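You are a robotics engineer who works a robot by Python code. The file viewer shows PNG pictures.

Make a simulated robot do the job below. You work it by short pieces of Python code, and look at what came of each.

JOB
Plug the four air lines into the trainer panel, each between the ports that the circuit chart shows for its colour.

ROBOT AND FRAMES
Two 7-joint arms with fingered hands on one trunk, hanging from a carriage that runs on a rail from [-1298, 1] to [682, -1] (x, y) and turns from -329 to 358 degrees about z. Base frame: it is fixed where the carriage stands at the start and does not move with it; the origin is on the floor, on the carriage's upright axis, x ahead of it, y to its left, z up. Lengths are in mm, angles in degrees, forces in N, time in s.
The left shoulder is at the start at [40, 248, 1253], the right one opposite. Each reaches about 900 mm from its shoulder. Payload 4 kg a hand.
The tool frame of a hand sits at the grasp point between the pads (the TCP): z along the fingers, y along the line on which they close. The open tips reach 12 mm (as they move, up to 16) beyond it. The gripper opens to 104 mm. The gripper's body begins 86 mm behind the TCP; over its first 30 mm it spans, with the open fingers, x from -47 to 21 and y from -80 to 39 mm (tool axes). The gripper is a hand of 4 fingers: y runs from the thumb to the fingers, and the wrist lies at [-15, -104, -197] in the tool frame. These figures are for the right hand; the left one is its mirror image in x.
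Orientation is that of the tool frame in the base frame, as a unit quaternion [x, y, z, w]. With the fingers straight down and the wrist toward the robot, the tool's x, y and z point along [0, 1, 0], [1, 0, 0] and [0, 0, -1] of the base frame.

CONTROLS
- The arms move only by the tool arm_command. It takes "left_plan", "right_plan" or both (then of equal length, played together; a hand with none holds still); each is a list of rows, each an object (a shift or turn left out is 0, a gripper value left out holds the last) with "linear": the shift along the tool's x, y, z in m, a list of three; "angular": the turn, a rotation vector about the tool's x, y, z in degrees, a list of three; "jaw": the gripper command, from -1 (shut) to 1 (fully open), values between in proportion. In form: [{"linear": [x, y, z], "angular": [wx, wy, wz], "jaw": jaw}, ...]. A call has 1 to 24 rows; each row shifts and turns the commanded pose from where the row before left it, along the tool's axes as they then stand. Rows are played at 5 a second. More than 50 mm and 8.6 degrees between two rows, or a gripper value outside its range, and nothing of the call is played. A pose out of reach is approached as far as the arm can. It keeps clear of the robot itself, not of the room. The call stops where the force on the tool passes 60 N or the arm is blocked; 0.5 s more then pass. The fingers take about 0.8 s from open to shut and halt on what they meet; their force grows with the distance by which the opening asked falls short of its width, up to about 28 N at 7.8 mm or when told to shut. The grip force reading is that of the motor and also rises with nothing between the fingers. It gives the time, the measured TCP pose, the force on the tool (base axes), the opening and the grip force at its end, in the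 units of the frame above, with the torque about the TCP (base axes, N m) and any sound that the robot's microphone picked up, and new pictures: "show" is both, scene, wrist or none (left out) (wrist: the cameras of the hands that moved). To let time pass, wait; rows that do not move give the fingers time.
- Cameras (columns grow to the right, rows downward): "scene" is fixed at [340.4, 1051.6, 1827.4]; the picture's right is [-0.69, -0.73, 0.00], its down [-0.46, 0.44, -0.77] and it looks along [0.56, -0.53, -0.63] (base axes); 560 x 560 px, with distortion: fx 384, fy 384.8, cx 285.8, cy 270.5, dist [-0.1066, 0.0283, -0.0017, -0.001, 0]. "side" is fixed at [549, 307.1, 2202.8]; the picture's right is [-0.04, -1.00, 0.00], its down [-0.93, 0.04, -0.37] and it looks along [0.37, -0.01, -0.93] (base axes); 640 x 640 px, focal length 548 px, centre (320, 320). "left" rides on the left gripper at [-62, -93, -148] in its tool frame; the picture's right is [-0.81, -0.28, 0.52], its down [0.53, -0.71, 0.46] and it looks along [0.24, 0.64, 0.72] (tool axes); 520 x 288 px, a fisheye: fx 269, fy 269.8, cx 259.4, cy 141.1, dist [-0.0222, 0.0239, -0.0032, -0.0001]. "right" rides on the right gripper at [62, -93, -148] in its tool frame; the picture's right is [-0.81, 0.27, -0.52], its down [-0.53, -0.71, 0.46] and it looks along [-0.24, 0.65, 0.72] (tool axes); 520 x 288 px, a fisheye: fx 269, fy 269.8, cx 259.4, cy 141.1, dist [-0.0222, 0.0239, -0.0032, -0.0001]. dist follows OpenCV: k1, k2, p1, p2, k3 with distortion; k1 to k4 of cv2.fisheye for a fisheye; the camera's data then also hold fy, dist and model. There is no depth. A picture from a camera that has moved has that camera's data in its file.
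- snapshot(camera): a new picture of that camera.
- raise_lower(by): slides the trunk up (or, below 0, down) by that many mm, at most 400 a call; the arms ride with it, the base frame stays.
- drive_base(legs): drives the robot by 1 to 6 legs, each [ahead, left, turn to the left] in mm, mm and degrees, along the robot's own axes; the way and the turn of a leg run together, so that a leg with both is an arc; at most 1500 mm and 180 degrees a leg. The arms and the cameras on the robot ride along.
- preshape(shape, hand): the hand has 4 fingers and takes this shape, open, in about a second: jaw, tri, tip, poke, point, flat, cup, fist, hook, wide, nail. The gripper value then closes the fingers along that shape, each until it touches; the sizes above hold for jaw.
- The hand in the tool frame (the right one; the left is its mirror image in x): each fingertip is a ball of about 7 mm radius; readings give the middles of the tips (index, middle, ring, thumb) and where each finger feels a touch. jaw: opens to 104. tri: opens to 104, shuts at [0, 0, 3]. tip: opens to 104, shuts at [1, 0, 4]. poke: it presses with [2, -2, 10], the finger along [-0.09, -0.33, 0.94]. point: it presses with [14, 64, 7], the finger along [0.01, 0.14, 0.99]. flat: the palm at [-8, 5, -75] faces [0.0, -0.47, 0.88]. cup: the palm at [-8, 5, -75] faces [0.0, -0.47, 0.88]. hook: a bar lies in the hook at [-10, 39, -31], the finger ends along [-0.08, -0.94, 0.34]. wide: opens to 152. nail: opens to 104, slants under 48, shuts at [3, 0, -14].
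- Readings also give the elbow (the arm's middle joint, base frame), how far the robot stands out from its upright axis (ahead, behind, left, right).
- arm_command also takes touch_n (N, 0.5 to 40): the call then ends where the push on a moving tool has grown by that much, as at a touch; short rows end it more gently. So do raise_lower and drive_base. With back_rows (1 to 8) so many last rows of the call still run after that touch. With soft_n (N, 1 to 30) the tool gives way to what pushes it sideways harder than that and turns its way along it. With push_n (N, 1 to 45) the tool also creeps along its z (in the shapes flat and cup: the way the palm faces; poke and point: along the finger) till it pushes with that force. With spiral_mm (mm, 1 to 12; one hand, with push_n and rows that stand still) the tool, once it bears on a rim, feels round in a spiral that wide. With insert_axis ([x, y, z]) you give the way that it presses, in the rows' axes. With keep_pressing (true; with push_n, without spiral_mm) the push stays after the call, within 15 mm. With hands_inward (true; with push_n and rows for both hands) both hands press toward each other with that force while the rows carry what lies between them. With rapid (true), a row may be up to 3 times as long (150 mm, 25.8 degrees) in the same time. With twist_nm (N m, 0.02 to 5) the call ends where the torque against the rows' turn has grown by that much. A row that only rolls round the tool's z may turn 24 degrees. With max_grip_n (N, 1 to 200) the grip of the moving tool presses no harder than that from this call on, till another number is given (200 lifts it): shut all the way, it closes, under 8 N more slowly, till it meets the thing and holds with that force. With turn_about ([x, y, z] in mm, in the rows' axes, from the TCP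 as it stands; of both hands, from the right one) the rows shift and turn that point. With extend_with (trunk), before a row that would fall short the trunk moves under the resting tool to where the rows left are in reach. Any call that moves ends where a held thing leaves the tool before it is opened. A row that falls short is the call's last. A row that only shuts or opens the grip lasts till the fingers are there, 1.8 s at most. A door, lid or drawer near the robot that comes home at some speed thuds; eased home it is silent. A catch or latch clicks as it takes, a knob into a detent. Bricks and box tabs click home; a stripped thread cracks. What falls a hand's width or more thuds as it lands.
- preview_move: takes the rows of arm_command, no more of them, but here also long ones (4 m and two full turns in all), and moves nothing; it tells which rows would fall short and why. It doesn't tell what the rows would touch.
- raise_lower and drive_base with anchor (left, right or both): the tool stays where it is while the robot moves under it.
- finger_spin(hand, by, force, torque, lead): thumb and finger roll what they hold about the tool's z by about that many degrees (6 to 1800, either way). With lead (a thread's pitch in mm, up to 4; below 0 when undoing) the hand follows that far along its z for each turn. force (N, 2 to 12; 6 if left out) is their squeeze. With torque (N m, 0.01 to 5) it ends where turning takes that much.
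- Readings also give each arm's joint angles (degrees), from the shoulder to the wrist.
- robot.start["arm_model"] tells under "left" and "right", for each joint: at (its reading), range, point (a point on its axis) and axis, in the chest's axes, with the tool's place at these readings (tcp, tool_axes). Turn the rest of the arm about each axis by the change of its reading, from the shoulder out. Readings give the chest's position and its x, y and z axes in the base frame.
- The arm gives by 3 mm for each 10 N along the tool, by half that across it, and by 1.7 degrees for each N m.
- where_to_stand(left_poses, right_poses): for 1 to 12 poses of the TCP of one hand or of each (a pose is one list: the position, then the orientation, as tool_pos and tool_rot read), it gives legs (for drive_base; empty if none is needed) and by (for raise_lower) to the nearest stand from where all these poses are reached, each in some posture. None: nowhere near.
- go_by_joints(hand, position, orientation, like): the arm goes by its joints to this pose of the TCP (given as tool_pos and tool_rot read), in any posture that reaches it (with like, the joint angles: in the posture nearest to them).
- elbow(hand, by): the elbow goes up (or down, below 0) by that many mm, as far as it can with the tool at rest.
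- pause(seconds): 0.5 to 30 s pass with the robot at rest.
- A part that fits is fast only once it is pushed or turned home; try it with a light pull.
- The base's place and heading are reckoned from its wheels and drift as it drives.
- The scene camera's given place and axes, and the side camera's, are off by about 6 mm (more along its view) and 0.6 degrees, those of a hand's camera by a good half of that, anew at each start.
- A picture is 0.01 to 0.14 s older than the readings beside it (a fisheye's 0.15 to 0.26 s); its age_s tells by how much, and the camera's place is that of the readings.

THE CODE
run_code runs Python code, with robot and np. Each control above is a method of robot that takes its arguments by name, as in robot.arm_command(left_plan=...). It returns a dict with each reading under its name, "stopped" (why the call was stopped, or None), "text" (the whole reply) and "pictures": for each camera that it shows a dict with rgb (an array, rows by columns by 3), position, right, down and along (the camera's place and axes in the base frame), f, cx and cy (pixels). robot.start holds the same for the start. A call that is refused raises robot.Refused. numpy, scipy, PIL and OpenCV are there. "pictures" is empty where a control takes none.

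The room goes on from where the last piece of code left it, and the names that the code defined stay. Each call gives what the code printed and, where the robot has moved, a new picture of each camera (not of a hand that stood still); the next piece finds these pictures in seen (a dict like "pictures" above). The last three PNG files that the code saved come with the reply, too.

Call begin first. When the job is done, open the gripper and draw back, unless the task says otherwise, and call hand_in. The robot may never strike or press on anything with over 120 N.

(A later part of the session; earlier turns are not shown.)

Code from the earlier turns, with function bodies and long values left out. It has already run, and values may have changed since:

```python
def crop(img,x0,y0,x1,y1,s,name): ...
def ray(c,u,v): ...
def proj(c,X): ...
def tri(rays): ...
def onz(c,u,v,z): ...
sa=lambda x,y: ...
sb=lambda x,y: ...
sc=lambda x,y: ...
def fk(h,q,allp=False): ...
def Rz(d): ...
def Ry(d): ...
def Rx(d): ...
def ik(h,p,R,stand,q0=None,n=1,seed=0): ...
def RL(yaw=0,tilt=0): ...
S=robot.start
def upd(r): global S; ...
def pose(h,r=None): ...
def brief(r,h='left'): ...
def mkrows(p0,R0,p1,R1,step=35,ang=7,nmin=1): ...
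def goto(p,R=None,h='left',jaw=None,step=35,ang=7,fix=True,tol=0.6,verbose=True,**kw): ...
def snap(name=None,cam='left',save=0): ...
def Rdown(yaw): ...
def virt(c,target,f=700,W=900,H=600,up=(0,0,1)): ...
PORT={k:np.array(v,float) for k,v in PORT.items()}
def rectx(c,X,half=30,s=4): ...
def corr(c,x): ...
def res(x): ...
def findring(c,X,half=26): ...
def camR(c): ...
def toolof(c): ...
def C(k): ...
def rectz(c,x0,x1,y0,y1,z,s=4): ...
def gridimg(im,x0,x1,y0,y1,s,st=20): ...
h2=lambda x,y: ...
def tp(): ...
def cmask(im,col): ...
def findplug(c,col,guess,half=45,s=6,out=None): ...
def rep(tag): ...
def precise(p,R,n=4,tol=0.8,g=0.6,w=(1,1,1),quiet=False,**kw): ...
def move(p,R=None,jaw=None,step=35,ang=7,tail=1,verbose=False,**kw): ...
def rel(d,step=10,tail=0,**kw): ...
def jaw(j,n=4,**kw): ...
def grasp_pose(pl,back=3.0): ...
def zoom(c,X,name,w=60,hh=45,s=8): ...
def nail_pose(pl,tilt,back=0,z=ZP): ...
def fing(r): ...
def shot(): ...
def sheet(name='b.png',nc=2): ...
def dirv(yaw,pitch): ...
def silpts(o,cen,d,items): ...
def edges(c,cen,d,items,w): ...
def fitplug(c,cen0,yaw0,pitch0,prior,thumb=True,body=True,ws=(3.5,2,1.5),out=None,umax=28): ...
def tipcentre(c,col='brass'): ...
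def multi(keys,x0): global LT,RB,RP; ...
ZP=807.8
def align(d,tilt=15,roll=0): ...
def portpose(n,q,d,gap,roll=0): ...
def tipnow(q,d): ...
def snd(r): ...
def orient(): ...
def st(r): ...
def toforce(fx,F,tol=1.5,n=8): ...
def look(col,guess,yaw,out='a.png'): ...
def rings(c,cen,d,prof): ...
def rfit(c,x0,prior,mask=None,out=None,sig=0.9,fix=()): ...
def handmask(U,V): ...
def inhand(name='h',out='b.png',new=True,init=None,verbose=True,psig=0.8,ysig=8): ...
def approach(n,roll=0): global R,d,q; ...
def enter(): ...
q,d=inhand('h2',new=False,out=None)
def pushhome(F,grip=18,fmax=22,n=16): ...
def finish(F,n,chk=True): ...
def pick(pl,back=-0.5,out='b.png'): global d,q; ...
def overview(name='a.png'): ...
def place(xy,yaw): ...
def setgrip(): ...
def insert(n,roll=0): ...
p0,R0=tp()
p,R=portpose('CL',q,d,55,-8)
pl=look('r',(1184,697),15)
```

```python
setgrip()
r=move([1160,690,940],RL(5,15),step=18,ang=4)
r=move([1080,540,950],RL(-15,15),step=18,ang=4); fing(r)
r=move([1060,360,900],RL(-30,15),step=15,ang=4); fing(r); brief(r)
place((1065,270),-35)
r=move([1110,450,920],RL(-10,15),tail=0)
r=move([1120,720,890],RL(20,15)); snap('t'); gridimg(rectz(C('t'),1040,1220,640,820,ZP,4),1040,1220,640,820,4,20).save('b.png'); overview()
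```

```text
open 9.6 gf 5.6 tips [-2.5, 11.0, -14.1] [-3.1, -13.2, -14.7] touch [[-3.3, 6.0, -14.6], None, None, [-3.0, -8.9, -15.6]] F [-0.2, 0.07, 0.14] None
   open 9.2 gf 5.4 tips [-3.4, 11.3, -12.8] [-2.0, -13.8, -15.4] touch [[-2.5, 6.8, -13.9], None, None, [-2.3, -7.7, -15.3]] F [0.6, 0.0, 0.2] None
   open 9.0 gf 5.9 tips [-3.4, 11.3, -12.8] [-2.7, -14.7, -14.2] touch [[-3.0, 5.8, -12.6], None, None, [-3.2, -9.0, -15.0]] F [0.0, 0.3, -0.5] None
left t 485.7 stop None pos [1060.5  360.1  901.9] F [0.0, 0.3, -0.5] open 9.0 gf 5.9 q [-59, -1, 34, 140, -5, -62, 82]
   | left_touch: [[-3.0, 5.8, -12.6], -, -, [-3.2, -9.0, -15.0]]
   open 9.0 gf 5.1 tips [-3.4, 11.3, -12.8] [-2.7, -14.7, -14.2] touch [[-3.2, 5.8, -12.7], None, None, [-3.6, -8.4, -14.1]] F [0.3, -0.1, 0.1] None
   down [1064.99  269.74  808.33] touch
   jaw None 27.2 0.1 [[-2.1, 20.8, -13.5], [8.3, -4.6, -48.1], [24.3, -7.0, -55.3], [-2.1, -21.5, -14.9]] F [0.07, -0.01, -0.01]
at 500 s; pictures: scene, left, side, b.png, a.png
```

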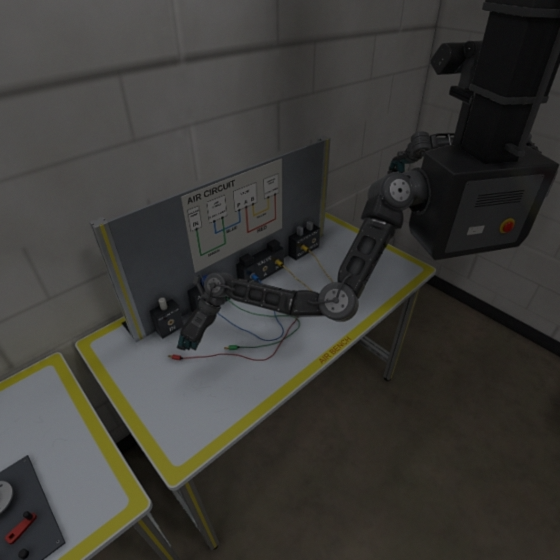

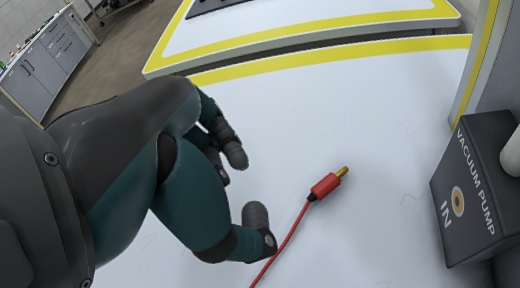

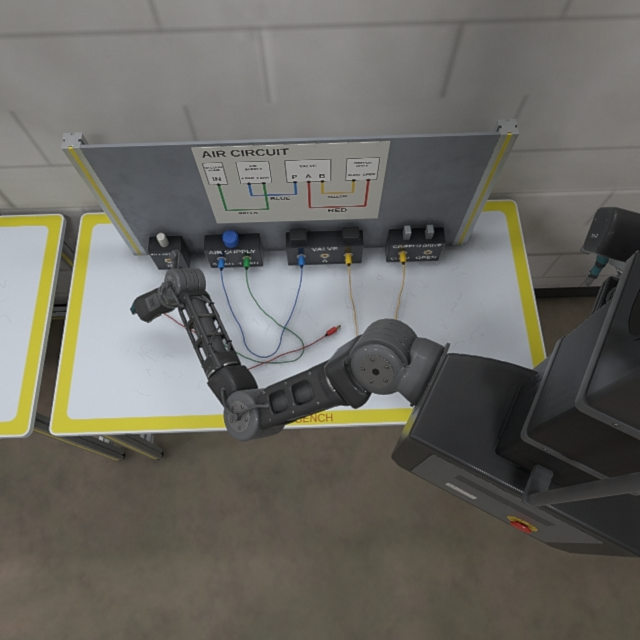

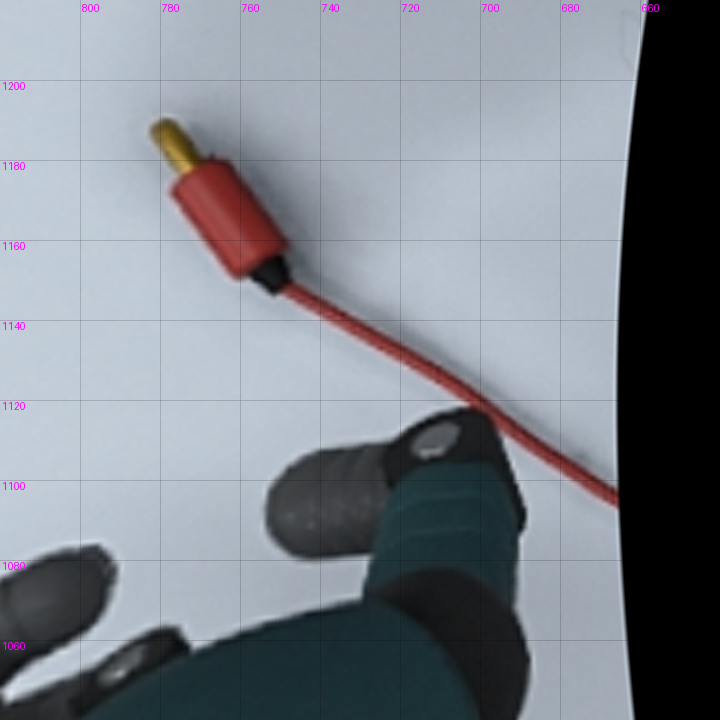

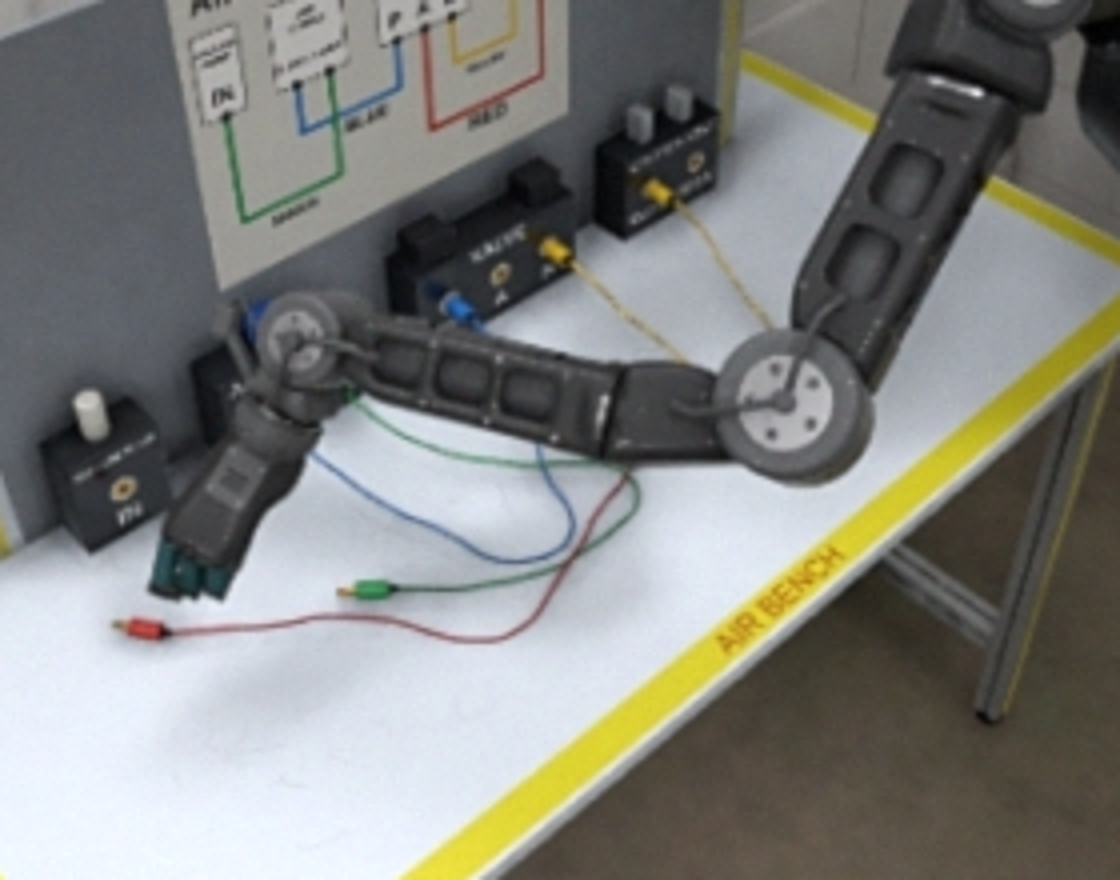

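```python
pl=findplug(C('t'),'r',(1165,762))
r=rel([0,0,70],step=25); r=upd(robot.raise_lower(by=-70)); print(r['chest position'],r['left_tool_pos'])
pl=look('r',pl[0],pl[1]); brief(S)
ok=pick(pl,back=1.5); brief(S); print(S['left_elbow'])
```

```text
plug r [1165.96  762.95] yaw 36.7 tip at 28.7 area 455
[667.8, -1.5, 1258.0] [1119.9, 720.7, 889.2]
plug r [1163.92  761.3 ] yaw 36.2 tip at 29.7 area 473
left t 503.7 stop None pos [1146.   735.7  848.2] F [-0.2, 0.1, 0.2] open 27.1 gf 0.1 q [-31, 40, 59, 74, 7, -86, 108]
   precise: at [1164.06  761.53  806.31] err [0.2  0.27 0.93] 0.25 its 0
   down [1163.06  760.54  809.35] [None, None, None, [1.9, -23.8, -6.6]] touch
   open 9.4 gf 7.7 tips [-3.6, 11.1, -13.8] [-2.0, -13.8, -14.8] touch [[-2.3, 7.2, -12.8], None, None, [-1.7, -7.9, -14.8]] F [-0.25, -0.67, 3.0] None
   open 9.1 gf 7.3 tips [-3.6, 11.1, -13.8] [-2.0, -13.8, -14.8] touch [[-2.4, 6.6, -13.3], None, None, [-2.5, -7.8, -15.4]] F [0.13, -0.18, 0.15] None
   in hand: centre [ -5.77  -0.95 -13.1 ] yaw 0.5 pitch -2.9 tip [-34.32  -0.68  -3.89] cost 0.105
left t 511.6 stop None pos [1163.3  759.4  808.5] F [0.4, -0.3, -0.1] open 9.1 gf 7.3 q [-25, 44, 55, 59, 6, -77, 108]
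   | left_touch: [[-2.4, 6.6, -13.3], -, -, [-2.5, -7.8, -15.4]]
[879.2, 441.9, 1053.7]
at 512 s; pictures: scene, right, left, side, a.png, b.png
```

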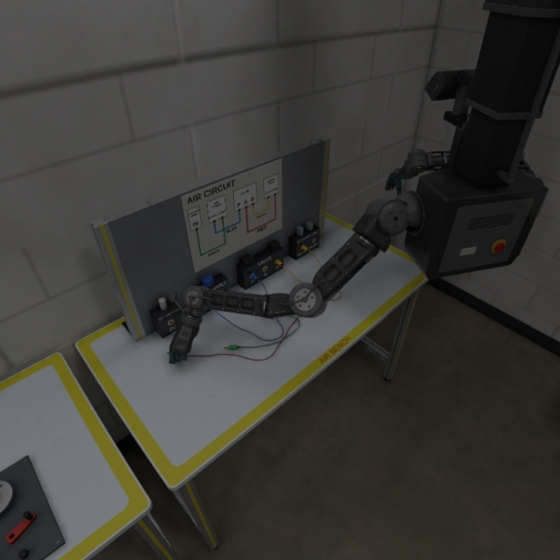

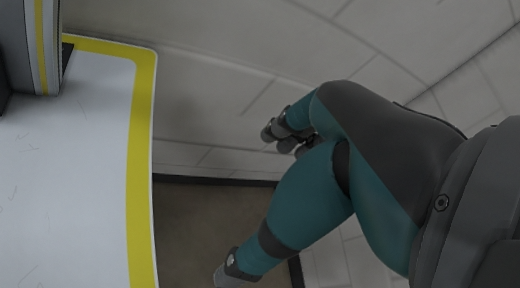

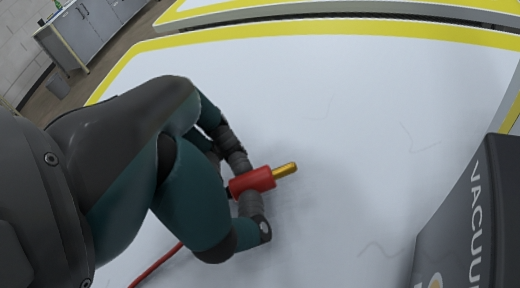

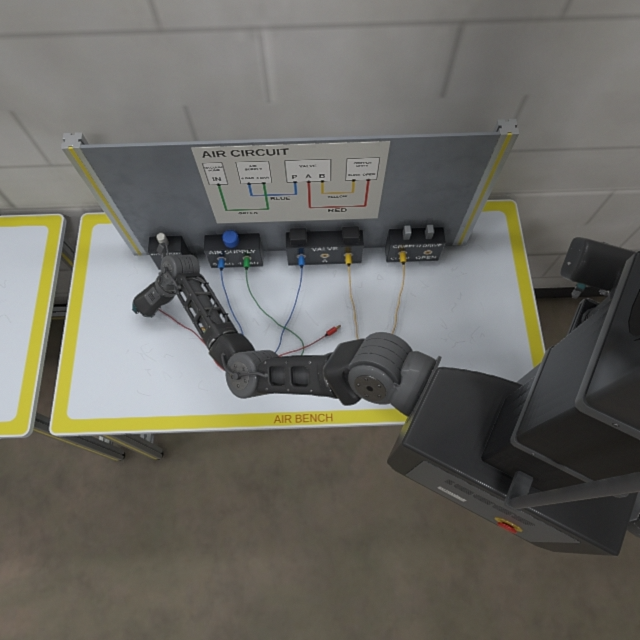

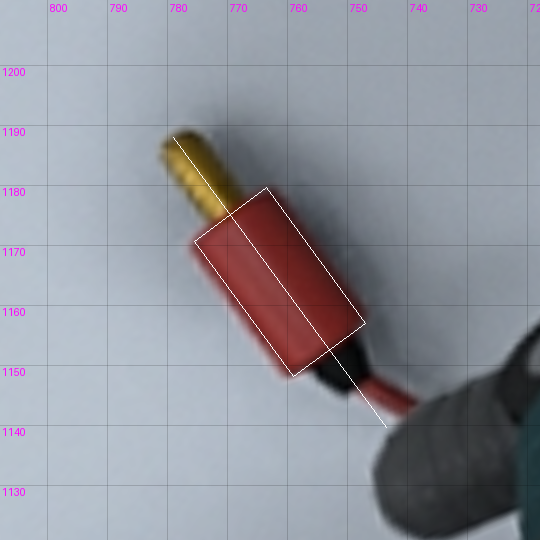

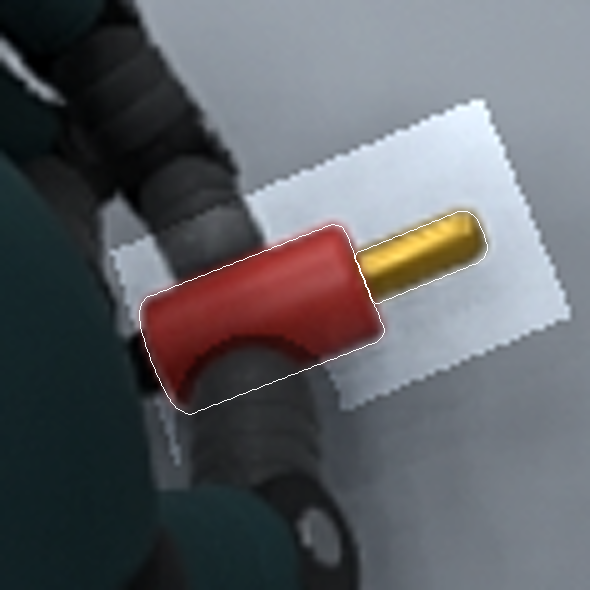

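```python
inhand.__defaults__=('h','b.png',True,None,True,0.35,8)
r=upd(robot.raise_lower(by=70)); print(r['chest position']); fing(r)
r=move([1130,680,960],RL(20,15),step=18,ang=4)
r=move([1130,450,960],RL(5,15),step=18,ang=4); fing(r)
r=move([1160,310,910],Rx(-5)@RL(0,15),step=15,ang=4); fing(r); brief(r)
q,d=inhand(init=(q,d),out=None)
p,R=portpose('A',q,d,55,-8); move(p+[0,0,12],R,step=12,ang=4,verbose=True)
approach('A',-8); F,t=enter(); sheet('a.png',1)
```

```text
[667.5, 0.6, 1326.6]
   open 9.1 gf 7.3 tips [-3.6, 11.1, -13.8] [-2.0, -13.8, -14.8] touch [[-2.9, 5.6, -14.1], None, None, [-3.5, -8.2, -14.9]] F [-0.4, -0.4, -0.1] None
   open 9.1 gf 8.1 tips [-3.6, 11.1, -13.8] [-2.0, -13.8, -14.8] touch [[-2.6, 6.4, -14.0], None, None, [-3.4, -8.0, -15.3]] F [0.3, 0.4, -0.6] None
   open 9.1 gf 7.2 tips [-3.6, 11.1, -13.8] [-1.1, -14.7, -14.8] touch [[-2.7, 5.7, -14.2], None, None, [-1.4, -8.1, -14.9]] F [-0.8, 0.9, 0.2] None
left t 520.8 stop None pos [1162.2  310.5  906.8] F [-0.8, 0.9, 0.2] open 9.1 gf 7.2 q [-31, 21, 21, 128, -7, -103, 115]
   | left_touch: [[-2.7, 5.7, -14.2], -, -, [-1.4, -8.1, -14.9]]
   in hand: centre [ -5.47  -1.17 -12.95] yaw -4.7 pitch -0.6 tip [-34.27  -3.63  -4.92] cost 0.179
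left t 522.4 stop None pos [1185.5  277.9  853.3] F [-0.1, 0.9, -0.4] open 9.1 gf 7.6 q [-22, 18, 15, 117, -10, -100, 120]
   | left_touch: [[-2.6, 6.0, -13.5], -, -, [-2.3, -8.2, -15.3]]
   open 9.1 gf 7.9 tips [-3.6, 11.1, -13.8] [-2.3, -14.2, -14.6] touch [[-3.3, 6.6, -13.6], None, None, [-1.8, -8.2, -15.2]] F [-0.2, -0.4, -0.9] None
   in hand: centre [ -5.67  -1.16 -13.04] yaw -3.7 pitch -0.6 tip [-34.51  -3.07  -4.99] cost 0.143
   precise: at [1236.1   279.29  841.2 ] err [ 1.13  0.63 -0.11] 0.23 its 2
   tip (array([1268.11,  280.22,  855.34]), array([ 1., -0.,  0.])) port [1272.   279.6  855.4]
  tip [1277.35  279.66  854.43] F [-1.7, -0.3, 0.4] open 9.1 gf 7.6 [] stopped in row 11 (left hand): the force on the tool changed by as much as was asked; the commanded pose now lies on the row's line, as far along as the tool got
at 529 s; pictures: scene, right, left, side, b.png, a.png
```

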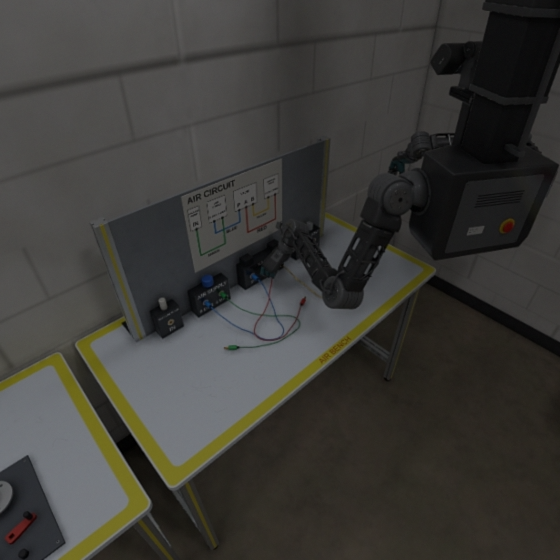

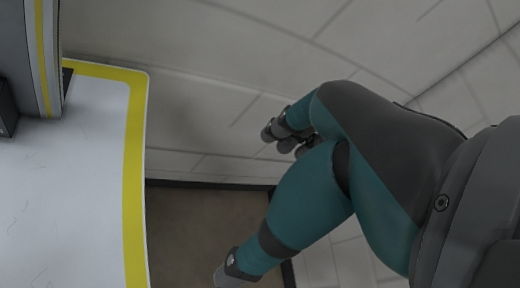

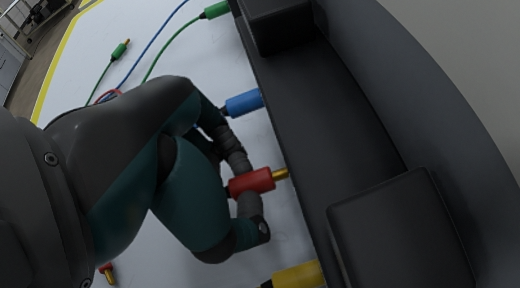

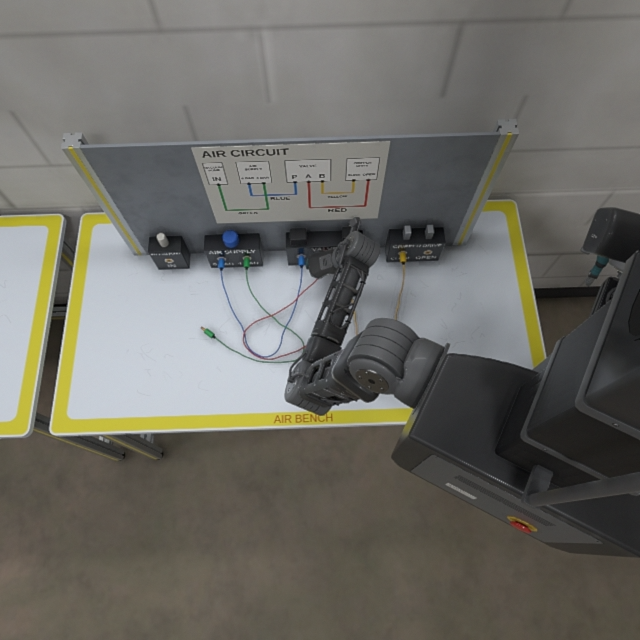

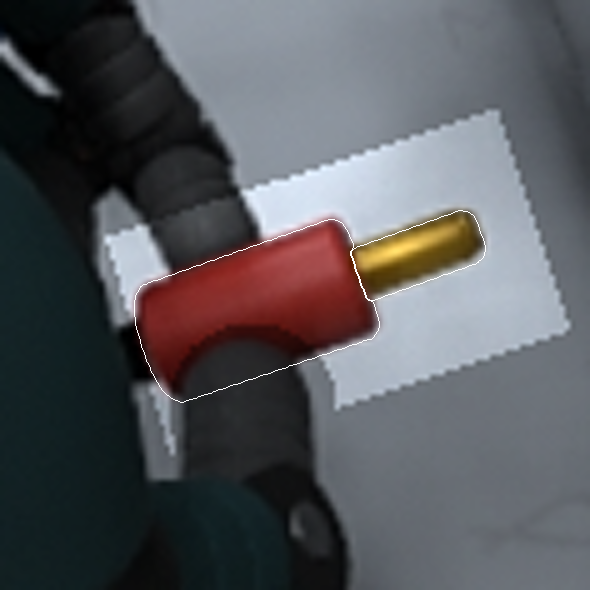

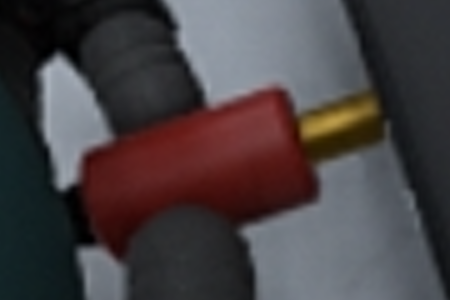

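```python
heard,F,t=pushhome(F); sheet('b.png',3)
if heard: print(finish(F,'A'))
```

```text
tip [1277.03  279.43  854.22] F [-1.71, 0.15, -0.24] open 8.4 gf 18.1 [] 
  tip [1277.67  279.37  854.23] F [-4.37, -0.15, -0.12] open 8.4 gf 17.7 [] 
  tip [1280.66  278.82  855.63] F [-3.33, -0.33, -0.49] open 8.3 gf 17.9 [] 
  tip [1281.09  279.28  856.65] F [-5.66, 0.28, -0.71] open 8.3 gf 17.7 [] 
  tip [1282.83  279.82  855.12] F [-8.36, -0.01, -0.06] open 8.3 gf 18.3 [] 
  tip [1283.97  280.92  856.41] F [-10.81, 0.7, 0.16] open 7.9 gf 18.3 [] 
  tip [1286.21  279.67  855.38] F [-13.44, 0.17, 0.73] open 7.9 gf 18.2 [] 
  tip [1288.84  280.11  854.72] F [-10.93, -0.29, 0.56] open 7.9 gf 17.9 ['heard: snap'] 
  tip [1289.12  279.82  854.62] F [-11.87, 0.23, 0.26] open 7.9 gf 18.2 [] 
  tip [1288.5   279.58  855.48] F [-5.07, -0.34, -1.86] open 8.1 gf 18.1 [] 
  tip [1287.67  280.65  856.93] F [2.8, 0.44, -3.4] open 7.2 gf 18.2 [] 
  tip [1287.49  280.71  856.82] F [3.72, -0.46, -2.42] open 7.2 gf 18.0 [] 
   PULL TEST True [ 3.72 -0.46 -2.42] 1.6
  tip [1287.57  282.2   856.62] F [-2.6, -0.35, 0.57] open 7.7 gf 18.1 [] 
  tip [1289.03  280.28  854.8 ] F [-6.7, 0.29, 0.57] open 7.5 gf 18.0 [] 
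  tip [1287.86  280.13  855.46] F [-1.75, 0.68, -1.05] open 7.7 gf 17.5 [] 
   jaw None 29.7 0.0 [[-2.0, 21.8, -13.8], [8.8, -4.3, -48.8], [25.6, -6.5, -55.7], [-1.6, -22.8, -14.6]] F [-0.78, 0.46, -0.37]
True
at 555 s; pictures: scene, left, side, b.png, a.png
```

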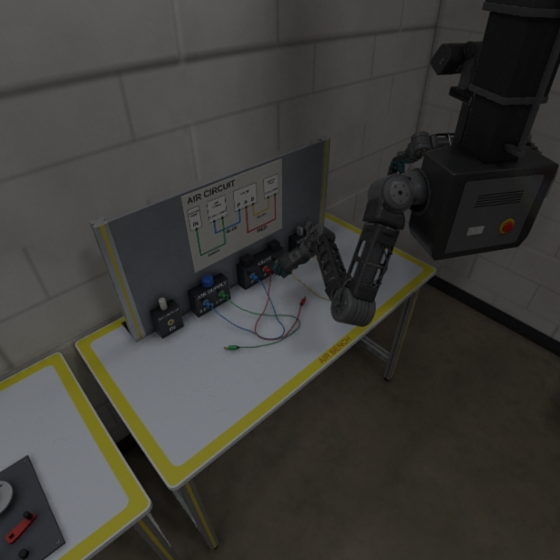

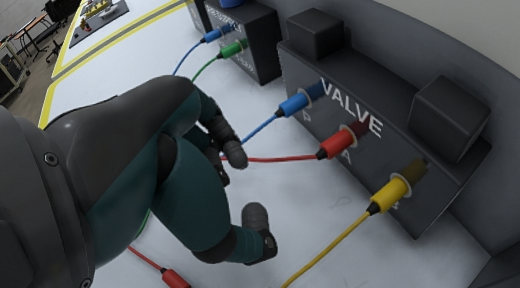

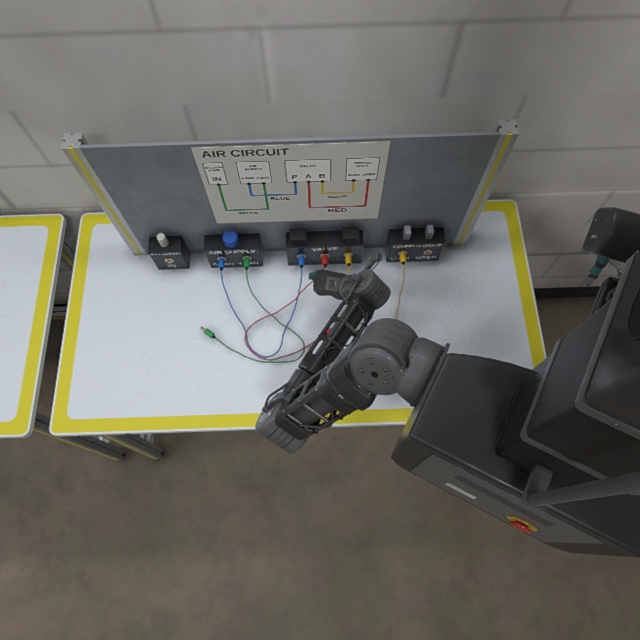

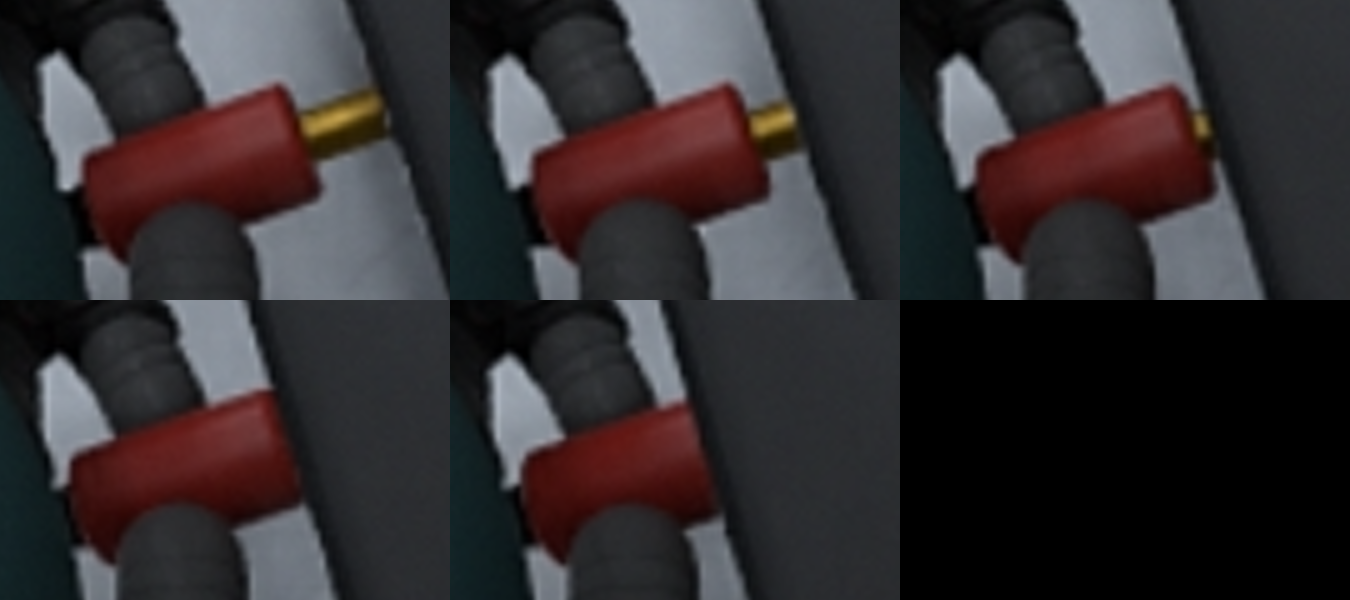

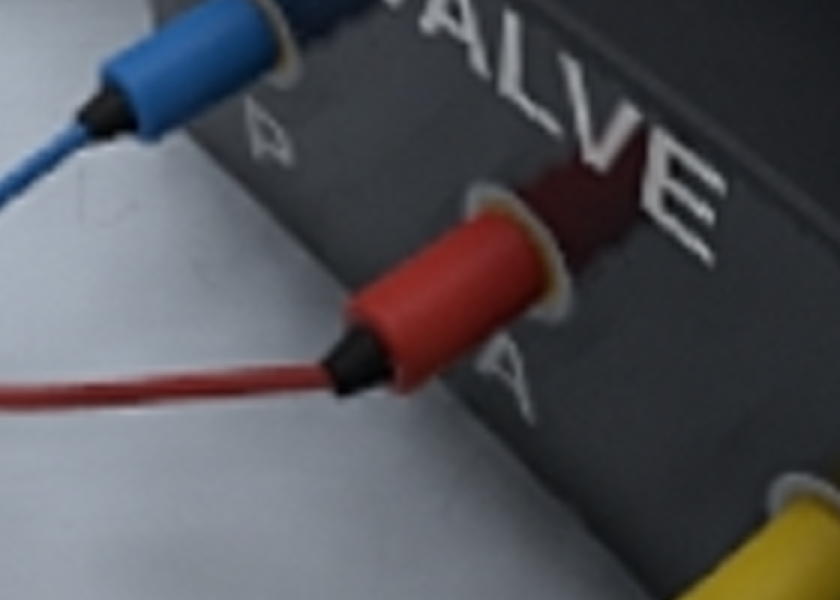

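```python
r=move([1090,280,875],RL(-45,15),verbose=True)
pl=look('r',(1065,268),-55); brief(S)
ok=pick(pl,back=1.5); brief(S); print(S['left_elbow'])
```

```text
left t 556.4 stop None pos [1089.7  279.6  875. ] F [-1.0, -0.6, 0.0] open 29.6 gf 0.1 q [-63, 28, 18, 137, -11, -64, 104]
plug r [1065.53  270.96] yaw -66.8 tip at 30.0 area 474
left t 557.5 stop None pos [1043.7  287.4  849.5] F [-1.1, -0.6, 0.3] open 29.6 gf 0.0 q [-66, 9, 21, 135, -10, -44, 81]
   precise: at [1065.31  270.87  804.49] err [-0.19 -0.15 -0.89] 0.43 its 0
   down [1064.89  272.84  808.28] [None, None, None, [2.3, -24.1, -6.8]] touch
   open 9.6 gf 7.8 tips [-3.4, 11.4, -14.7] [-4.0, -14.1, -14.1] touch [[-2.9, 8.0, -12.4], None, None, [-2.3, -8.9, -13.5]] F [-0.77, 0.2, 3.88] None
   open 8.7 gf 3.8 tips [-3.7, 10.8, -12.8] [-4.0, -14.1, -14.1] touch [[-4.0, 6.6, -13.2], None, None, [-3.0, -7.8, -15.7]] F [-0.29, 0.0, -0.4] None
   in hand: centre [ -6.86  -0.99 -12.93] yaw 2.5 pitch -0.5 tip [-35.75   0.29  -4.94] cost 0.075
left t 565.6 stop None pos [1065.6  269.8  806.9] F [0.9, -0.6, 0.8] open 8.7 gf 3.8 q [-62, 17, 18, 126, -7, -36, 76]
   | left_touch: [[-4.0, 6.6, -13.2], -, -, [-3.0, -7.8, -15.7]]
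[655.0, 416.4, 1153.9]
at 566 s; pictures: scene, left, side, a.png, b.png
```

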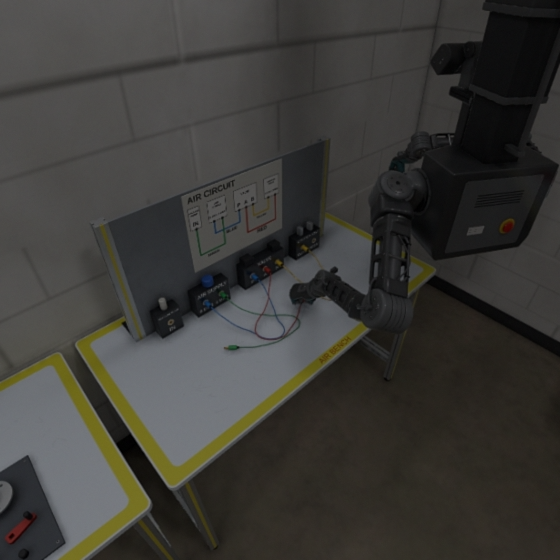

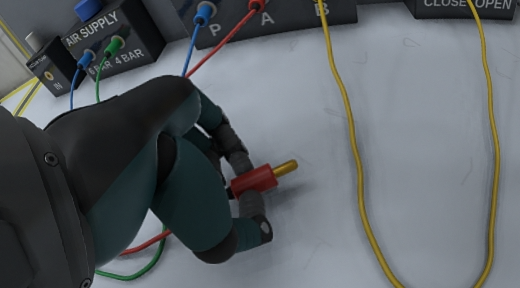

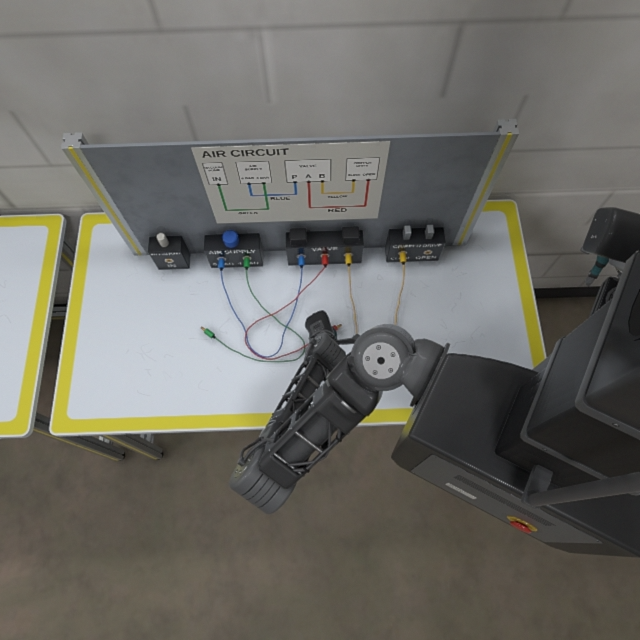

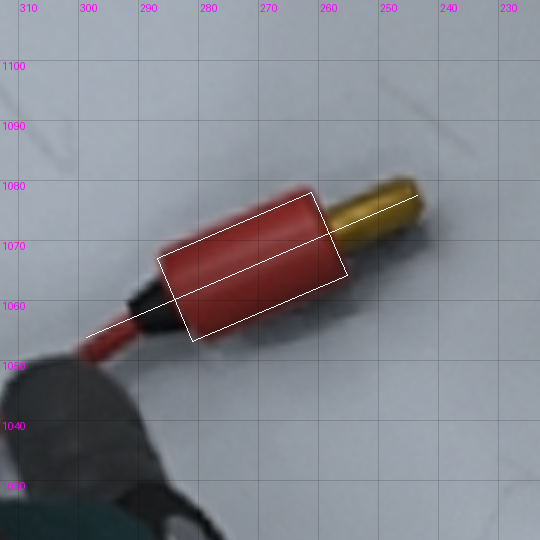

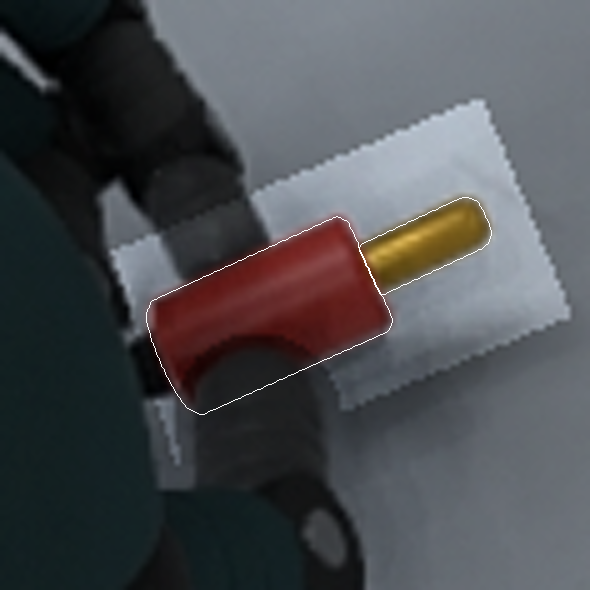

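```python
setgrip()
r=move([1085,245,870],RL(-58,15),step=12,ang=4,verbose=True)
r=move([1110,90,885],Rx(-6)@RL(-35,15),step=15,ang=4,verbose=True); fing(r)
r=move([1150,-10,870],Rx(-10)@RL(-10,15),step=12,ang=4,verbose=True); fing(r)
p,R=portpose('OP',q,d,55,-10); move(p+[0,0,5],R,step=12,ang=4,verbose=True)
approach('OP',-10); F,t=enter(); sheet('a.png',1); brief(S)
```

```text
open 8.6 gf 5.3 tips [-3.7, 10.8, -12.8] [-4.0, -14.1, -14.1] touch [[-5.0, 6.2, -12.7], None, None, [-3.1, -8.8, -15.3]] F [0.01, 0.22, -0.3] None
left t 568.0 stop None pos [1086.4  245.9  868.5] F [0.1, -0.1, -0.7] open 8.6 gf 4.8 q [-58, 14, 19, 137, -8, -54, 77]
   | left_touch: [[-4.1, 5.9, -13.0], -, -, [-3.5, -8.4, -14.7]]
left t 571.0 stop None pos [1110.8   90.8  882.9] F [-0.7, 0.4, -0.2] open 8.7 gf 5.6 q [-28, 12, -10, 132, -29, -91, 103]
   | left_touch: [[-3.9, 5.6, -12.8], -, -, [-3.0, -8.8, -15.3]]
   open 8.7 gf 5.6 tips [-3.7, 10.8, -12.8] [-4.0, -14.1, -14.1] touch [[-3.9, 5.6, -12.8], None, None, [-3.0, -8.8, -15.3]] F [-0.7, 0.4, -0.2] None
left t 573.3 stop None pos [1151.   -11.7  869.8] F [0.5, -0.2, -0.2] open 8.7 gf 5.5 q [-4, -1, -16, 110, -34, -108, 122]
   | left_touch: [[-3.4, 6.0, -11.7], -, -, [-2.0, -8.1, -15.3]]
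   open 8.7 gf 5.5 tips [-3.7, 10.8, -12.8] [-4.0, -14.1, -14.1] touch [[-3.4, 6.0, -11.7], None, None, [-2.0, -8.1, -15.3]] F [0.5, -0.2, -0.2] None
left t 574.7 stop None pos [1182.7   -7.5  846.6] F [-1.0, 0.5, -0.6] open 8.7 gf 5.8 q [1, -1, -13, 100, -32, -108, 129]
   | left_touch: [[-3.8, 5.8, -12.9], -, -, [-3.1, -8.1, -14.1]]
   open 8.7 gf 5.1 tips [-3.7, 10.8, -12.8] [-4.0, -14.1, -14.1] touch [[-3.4, 6.6, -12.9], None, None, [-3.1, -7.8, -15.1]] F [0.8, -0.5, -1.0] None
   in hand: centre [ -6.83  -1.11 -12.62] yaw 0.6 pitch -0.4 tip [-35.75  -0.79  -4.63] cost 0.091
   precise: at [1233.19   -5.95  841.57] err [-0.59  0.55  0.14] 0.51 its 0
   tip (array([1266.32,   -4.71,  855.75]), array([ 1.  , -0.  ,  0.01])) port [1272.    -5.2  855.4]
  tip [1276.29   -5.49  856.17] F [-0.7, 0.4, -0.8] open 9.1 gf 9.9 [] stopped in row 12 (left hand): the force on the tool changed by as much as was asked; the commanded pose now lies on the row's line, as far along as the tool got
left t 579.6 stop stopped in row 12 (left hand): the force on the tool changed by as much as was asked; the commanded pose now lies on the row's line, as far along as the tool got pos [1243.1   -5.9  842.1] F [-0.7, 0.4, -0.8] open 9.1 gf 9.9 q [10, 0, -9, 89, -29, -105, 128]
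   | left_touch: [[-3.9, 6.2, -13.7], -, -, [-3.2, -8.7, -14.8]]
   | stopped in row 12 (left hand): the force on the tool changed by as much as was asked; the commanded pose now lies on the row's line, as far along as the tool got
at 580 s; pictures: scene, left, side, b.png, a.png
```

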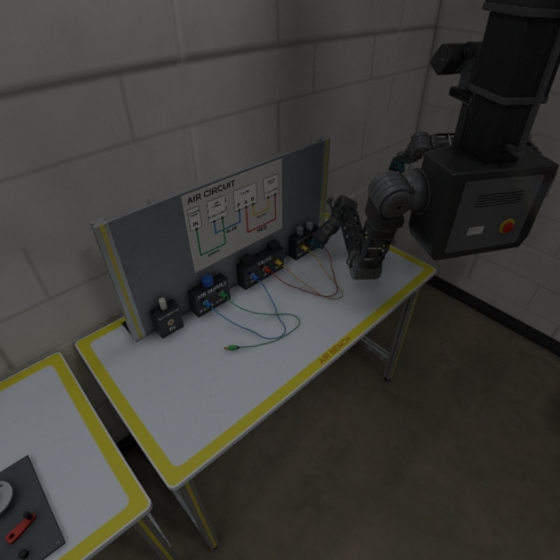

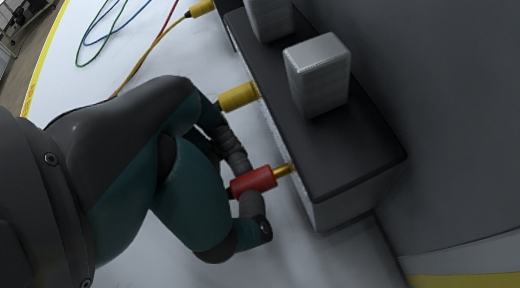

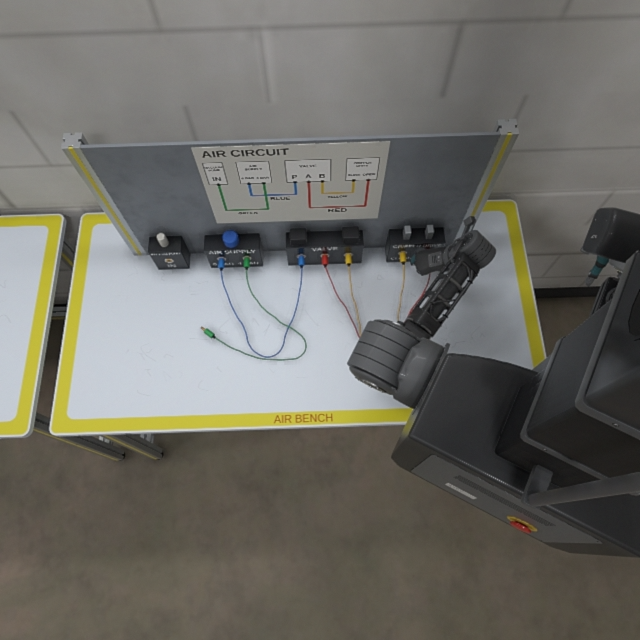

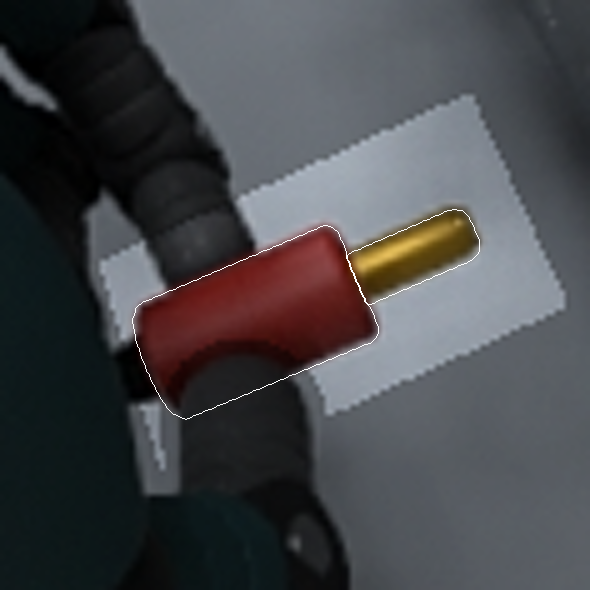

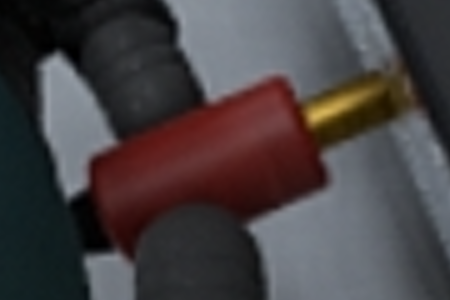

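```python
heard,F,t=pushhome(F); sheet('b.png',3)
if heard:
    okk=finish(F,'OP',chk=False); print(okk)
    if okk:
        r=move([1175,-15,885],Rx(-8)@RL(-20,20),verbose=True); c=snap('chk'); zoom(C('chk'),PORT['OP']-[15,0,0],'a.png',70,50,6)
```

```text
tip [1276.2    -5.53  856.19] F [-0.89, -0.24, -0.12] open 8.9 gf 8.5 [] 
  tip [1276.92   -3.53  855.8 ] F [-3.95, 1.03, -0.52] open 8.0 gf 18.0 [] 
  tip [1281.08   -5.38  857.12] F [-4.3, 1.03, -1.1] open 8.1 gf 17.8 [] 
  tip [1282.05   -5.99  855.91] F [-5.5, -0.52, -0.2] open 8.3 gf 17.6 [] 
  tip [1282.68   -5.62  855.65] F [-7.33, 0.24, 0.19] open 8.4 gf 17.9 [] 
  tip [1284.94   -6.63  854.49] F [-9.73, 0.39, -0.05] open 8.6 gf 17.5 [] 
  tip [1285.12   -5.33  854.65] F [-11.05, 1.01, 0.05] open 8.4 gf 18.0 [] 
  tip [1284.69   -5.84  854.3 ] F [-13.72, 0.67, 0.72] open 8.5 gf 17.7 [] 
  tip [1287.92   -5.22  856.08] F [-10.78, -0.21, -0.68] open 8.5 gf 17.9 ['heard: snap'] 
  tip [1288.31   -5.4   855.59] F [-14.55, -0.73, 0.44] open 8.8 gf 17.9 [] 
  tip [1289.01   -5.49  855.28] F [-5.3, -0.32, -3.03] open 8.3 gf 18.2 [] 
  tip [1287.93   -5.57  856.6 ] F [0.92, -0.45, -2.81] open 8.0 gf 17.8 [] 
  tip [1286.93   -5.06  856.86] F [4.98, -0.24, -2.9] open 7.9 gf 17.9 [] 
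   PULL TEST True [ 4.98 -0.24 -2.9 ] 1.4
  tip [1288.59   -5.98  855.49] F [-1.85, -0.02, 0.16] open 8.8 gf 10.2 [] 
  tip [1288.24   -5.59  854.74] F [-8.04, 0.94, 0.83] open 9.4 gf 17.9 [] 
  tip [1287.83   -4.83  854.85] F [-3.28, 0.34, -0.66] open 8.2 gf 18.1 [] 
  tip [1287.43   -4.42  854.93] F [-0.43, 0.02, -2.31] open 7.9 gf 17.4 [] 
  tip [1287.19   -4.65  854.53] F [-1.69, 1.63, -0.21] open 8.0 gf 18.2 [] 
   jaw None 28.8 0.1 [[-1.9, 21.9, -13.2], [7.9, -4.2, -47.3], [25.0, -6.7, -55.6], [-2.4, -22.5, -15.6]] F [-0.94, 0.28, 0.15]
True
left t 610.0 stop None pos [1175.1  -16.8  883.2] F [0.3, 0.5, 0.5] open 28.8 gf 0.0 q [-3, 6, -20, 112, -33, -104, 121]
at 610 s; pictures: scene, left, side, b.png, a.png
```

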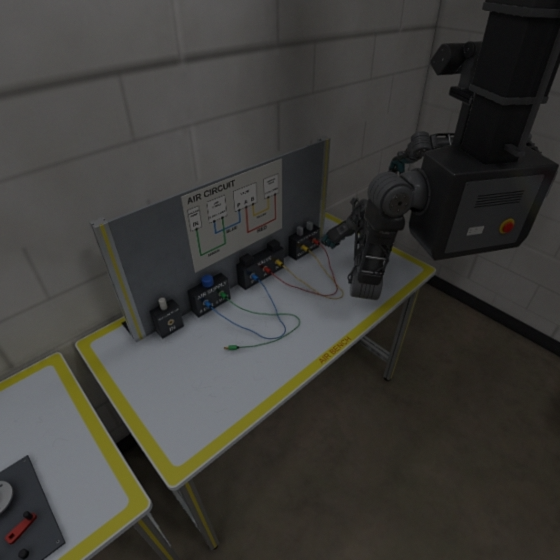

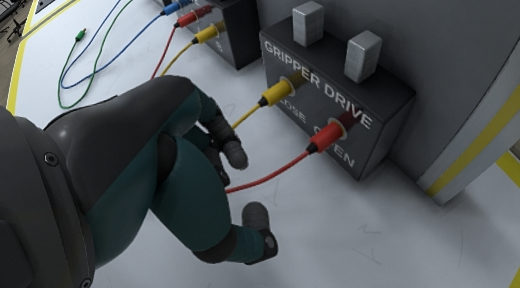

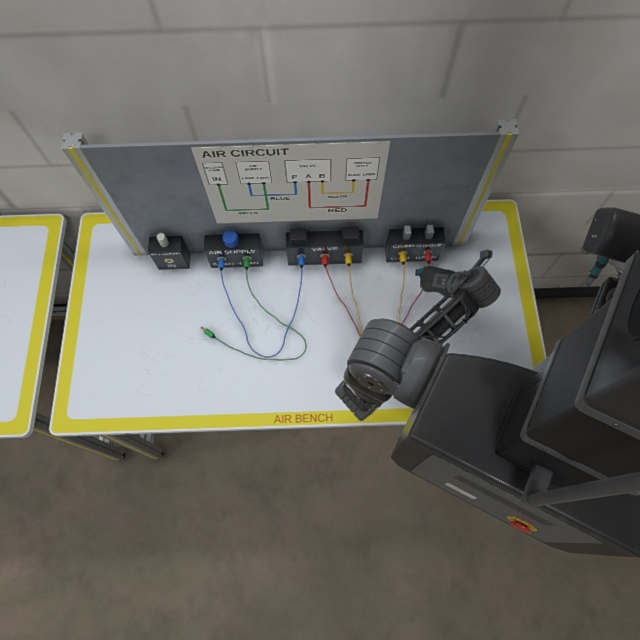

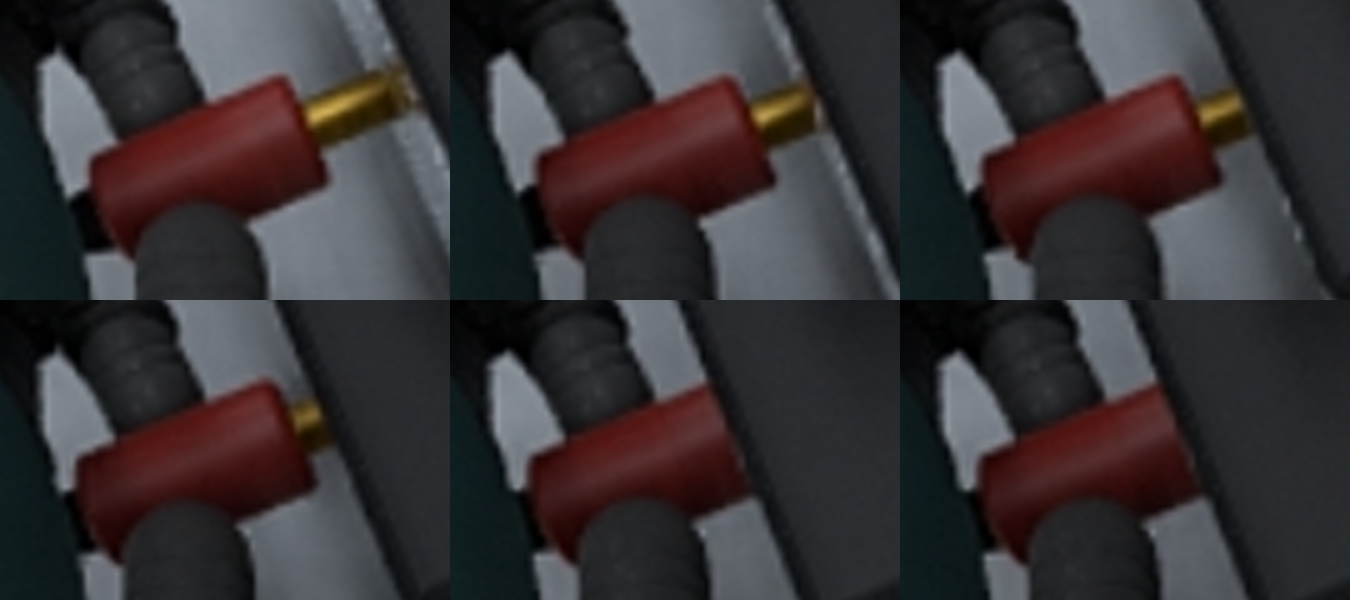

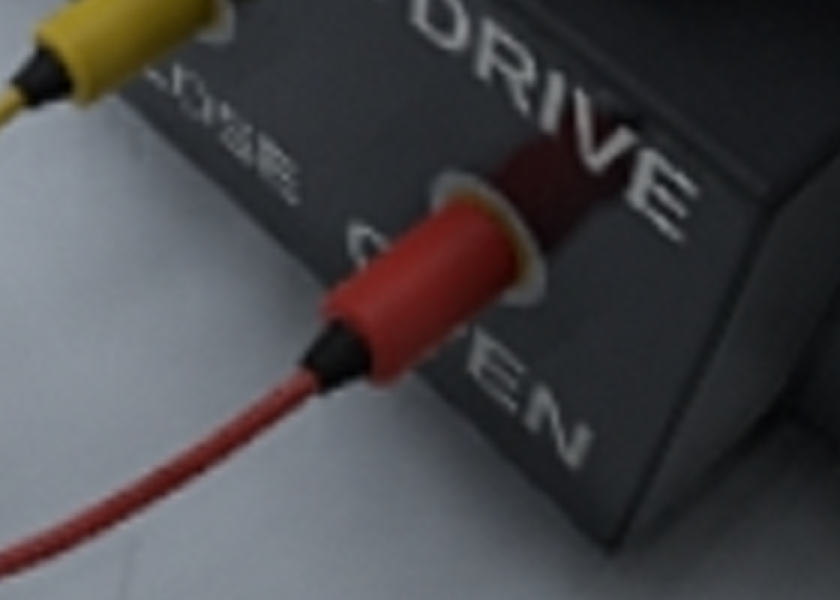

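```python
r=move([1160,150,910],RL(-15,15),tail=0)
r=move([1120,420,910],RL(15,15),tail=0)
pl=look('g',(1070,603),42); brief(S)
ok=pick(pl,back=1.5); brief(S)
```

```text
plug g [1073.13  599.95] yaw 50.5 tip at 30.0 area 467
left t 616.1 stop None pos [1054.7  577.1  852.1] F [0.3, 0.4, -1.3] open 28.8 gf 0.0 q [-33, 12, 52, 105, -7, -97, 120]
   precise: at [1072.28  599.86  804.38] err [-0.81 -0.04 -1.  ] 0.26 its 2
   down [1071.44  598.92  808.57] [None, None, None, [1.2, -25.0, -7.1]] touch
   open 9.5 gf 7.6 tips [-3.0, 11.3, -14.0] [-2.9, -13.9, -15.0] touch [[-1.7, 8.4, -12.6], None, None, [-1.9, -7.7, -15.3]] F [-0.69, -1.06, 3.23] None
   open 9.0 gf 7.6 tips [-3.2, 11.6, -14.4] [-2.9, -13.9, -15.0] touch [[-3.2, 6.0, -14.2], None, None, [-1.5, -8.1, -15.5]] F [-0.38, -0.29, 0.26] None
   in hand: centre [ -5.62  -0.92 -13.03] yaw 1.1 pitch -0.8 tip [-34.48  -0.31  -4.85] cost 0.113
left t 624.9 stop None pos [1073.5  598.5  807.2] F [-1.3, 0.1, 0.3] open 9.0 gf 7.6 q [-25, 16, 52, 90, -9, -95, 126]
   | left_touch: [[-3.2, 6.0, -14.2], -, -, [-1.5, -8.1, -15.5]]
at 625 s; pictures: scene, left, side, a.png, b.png
```

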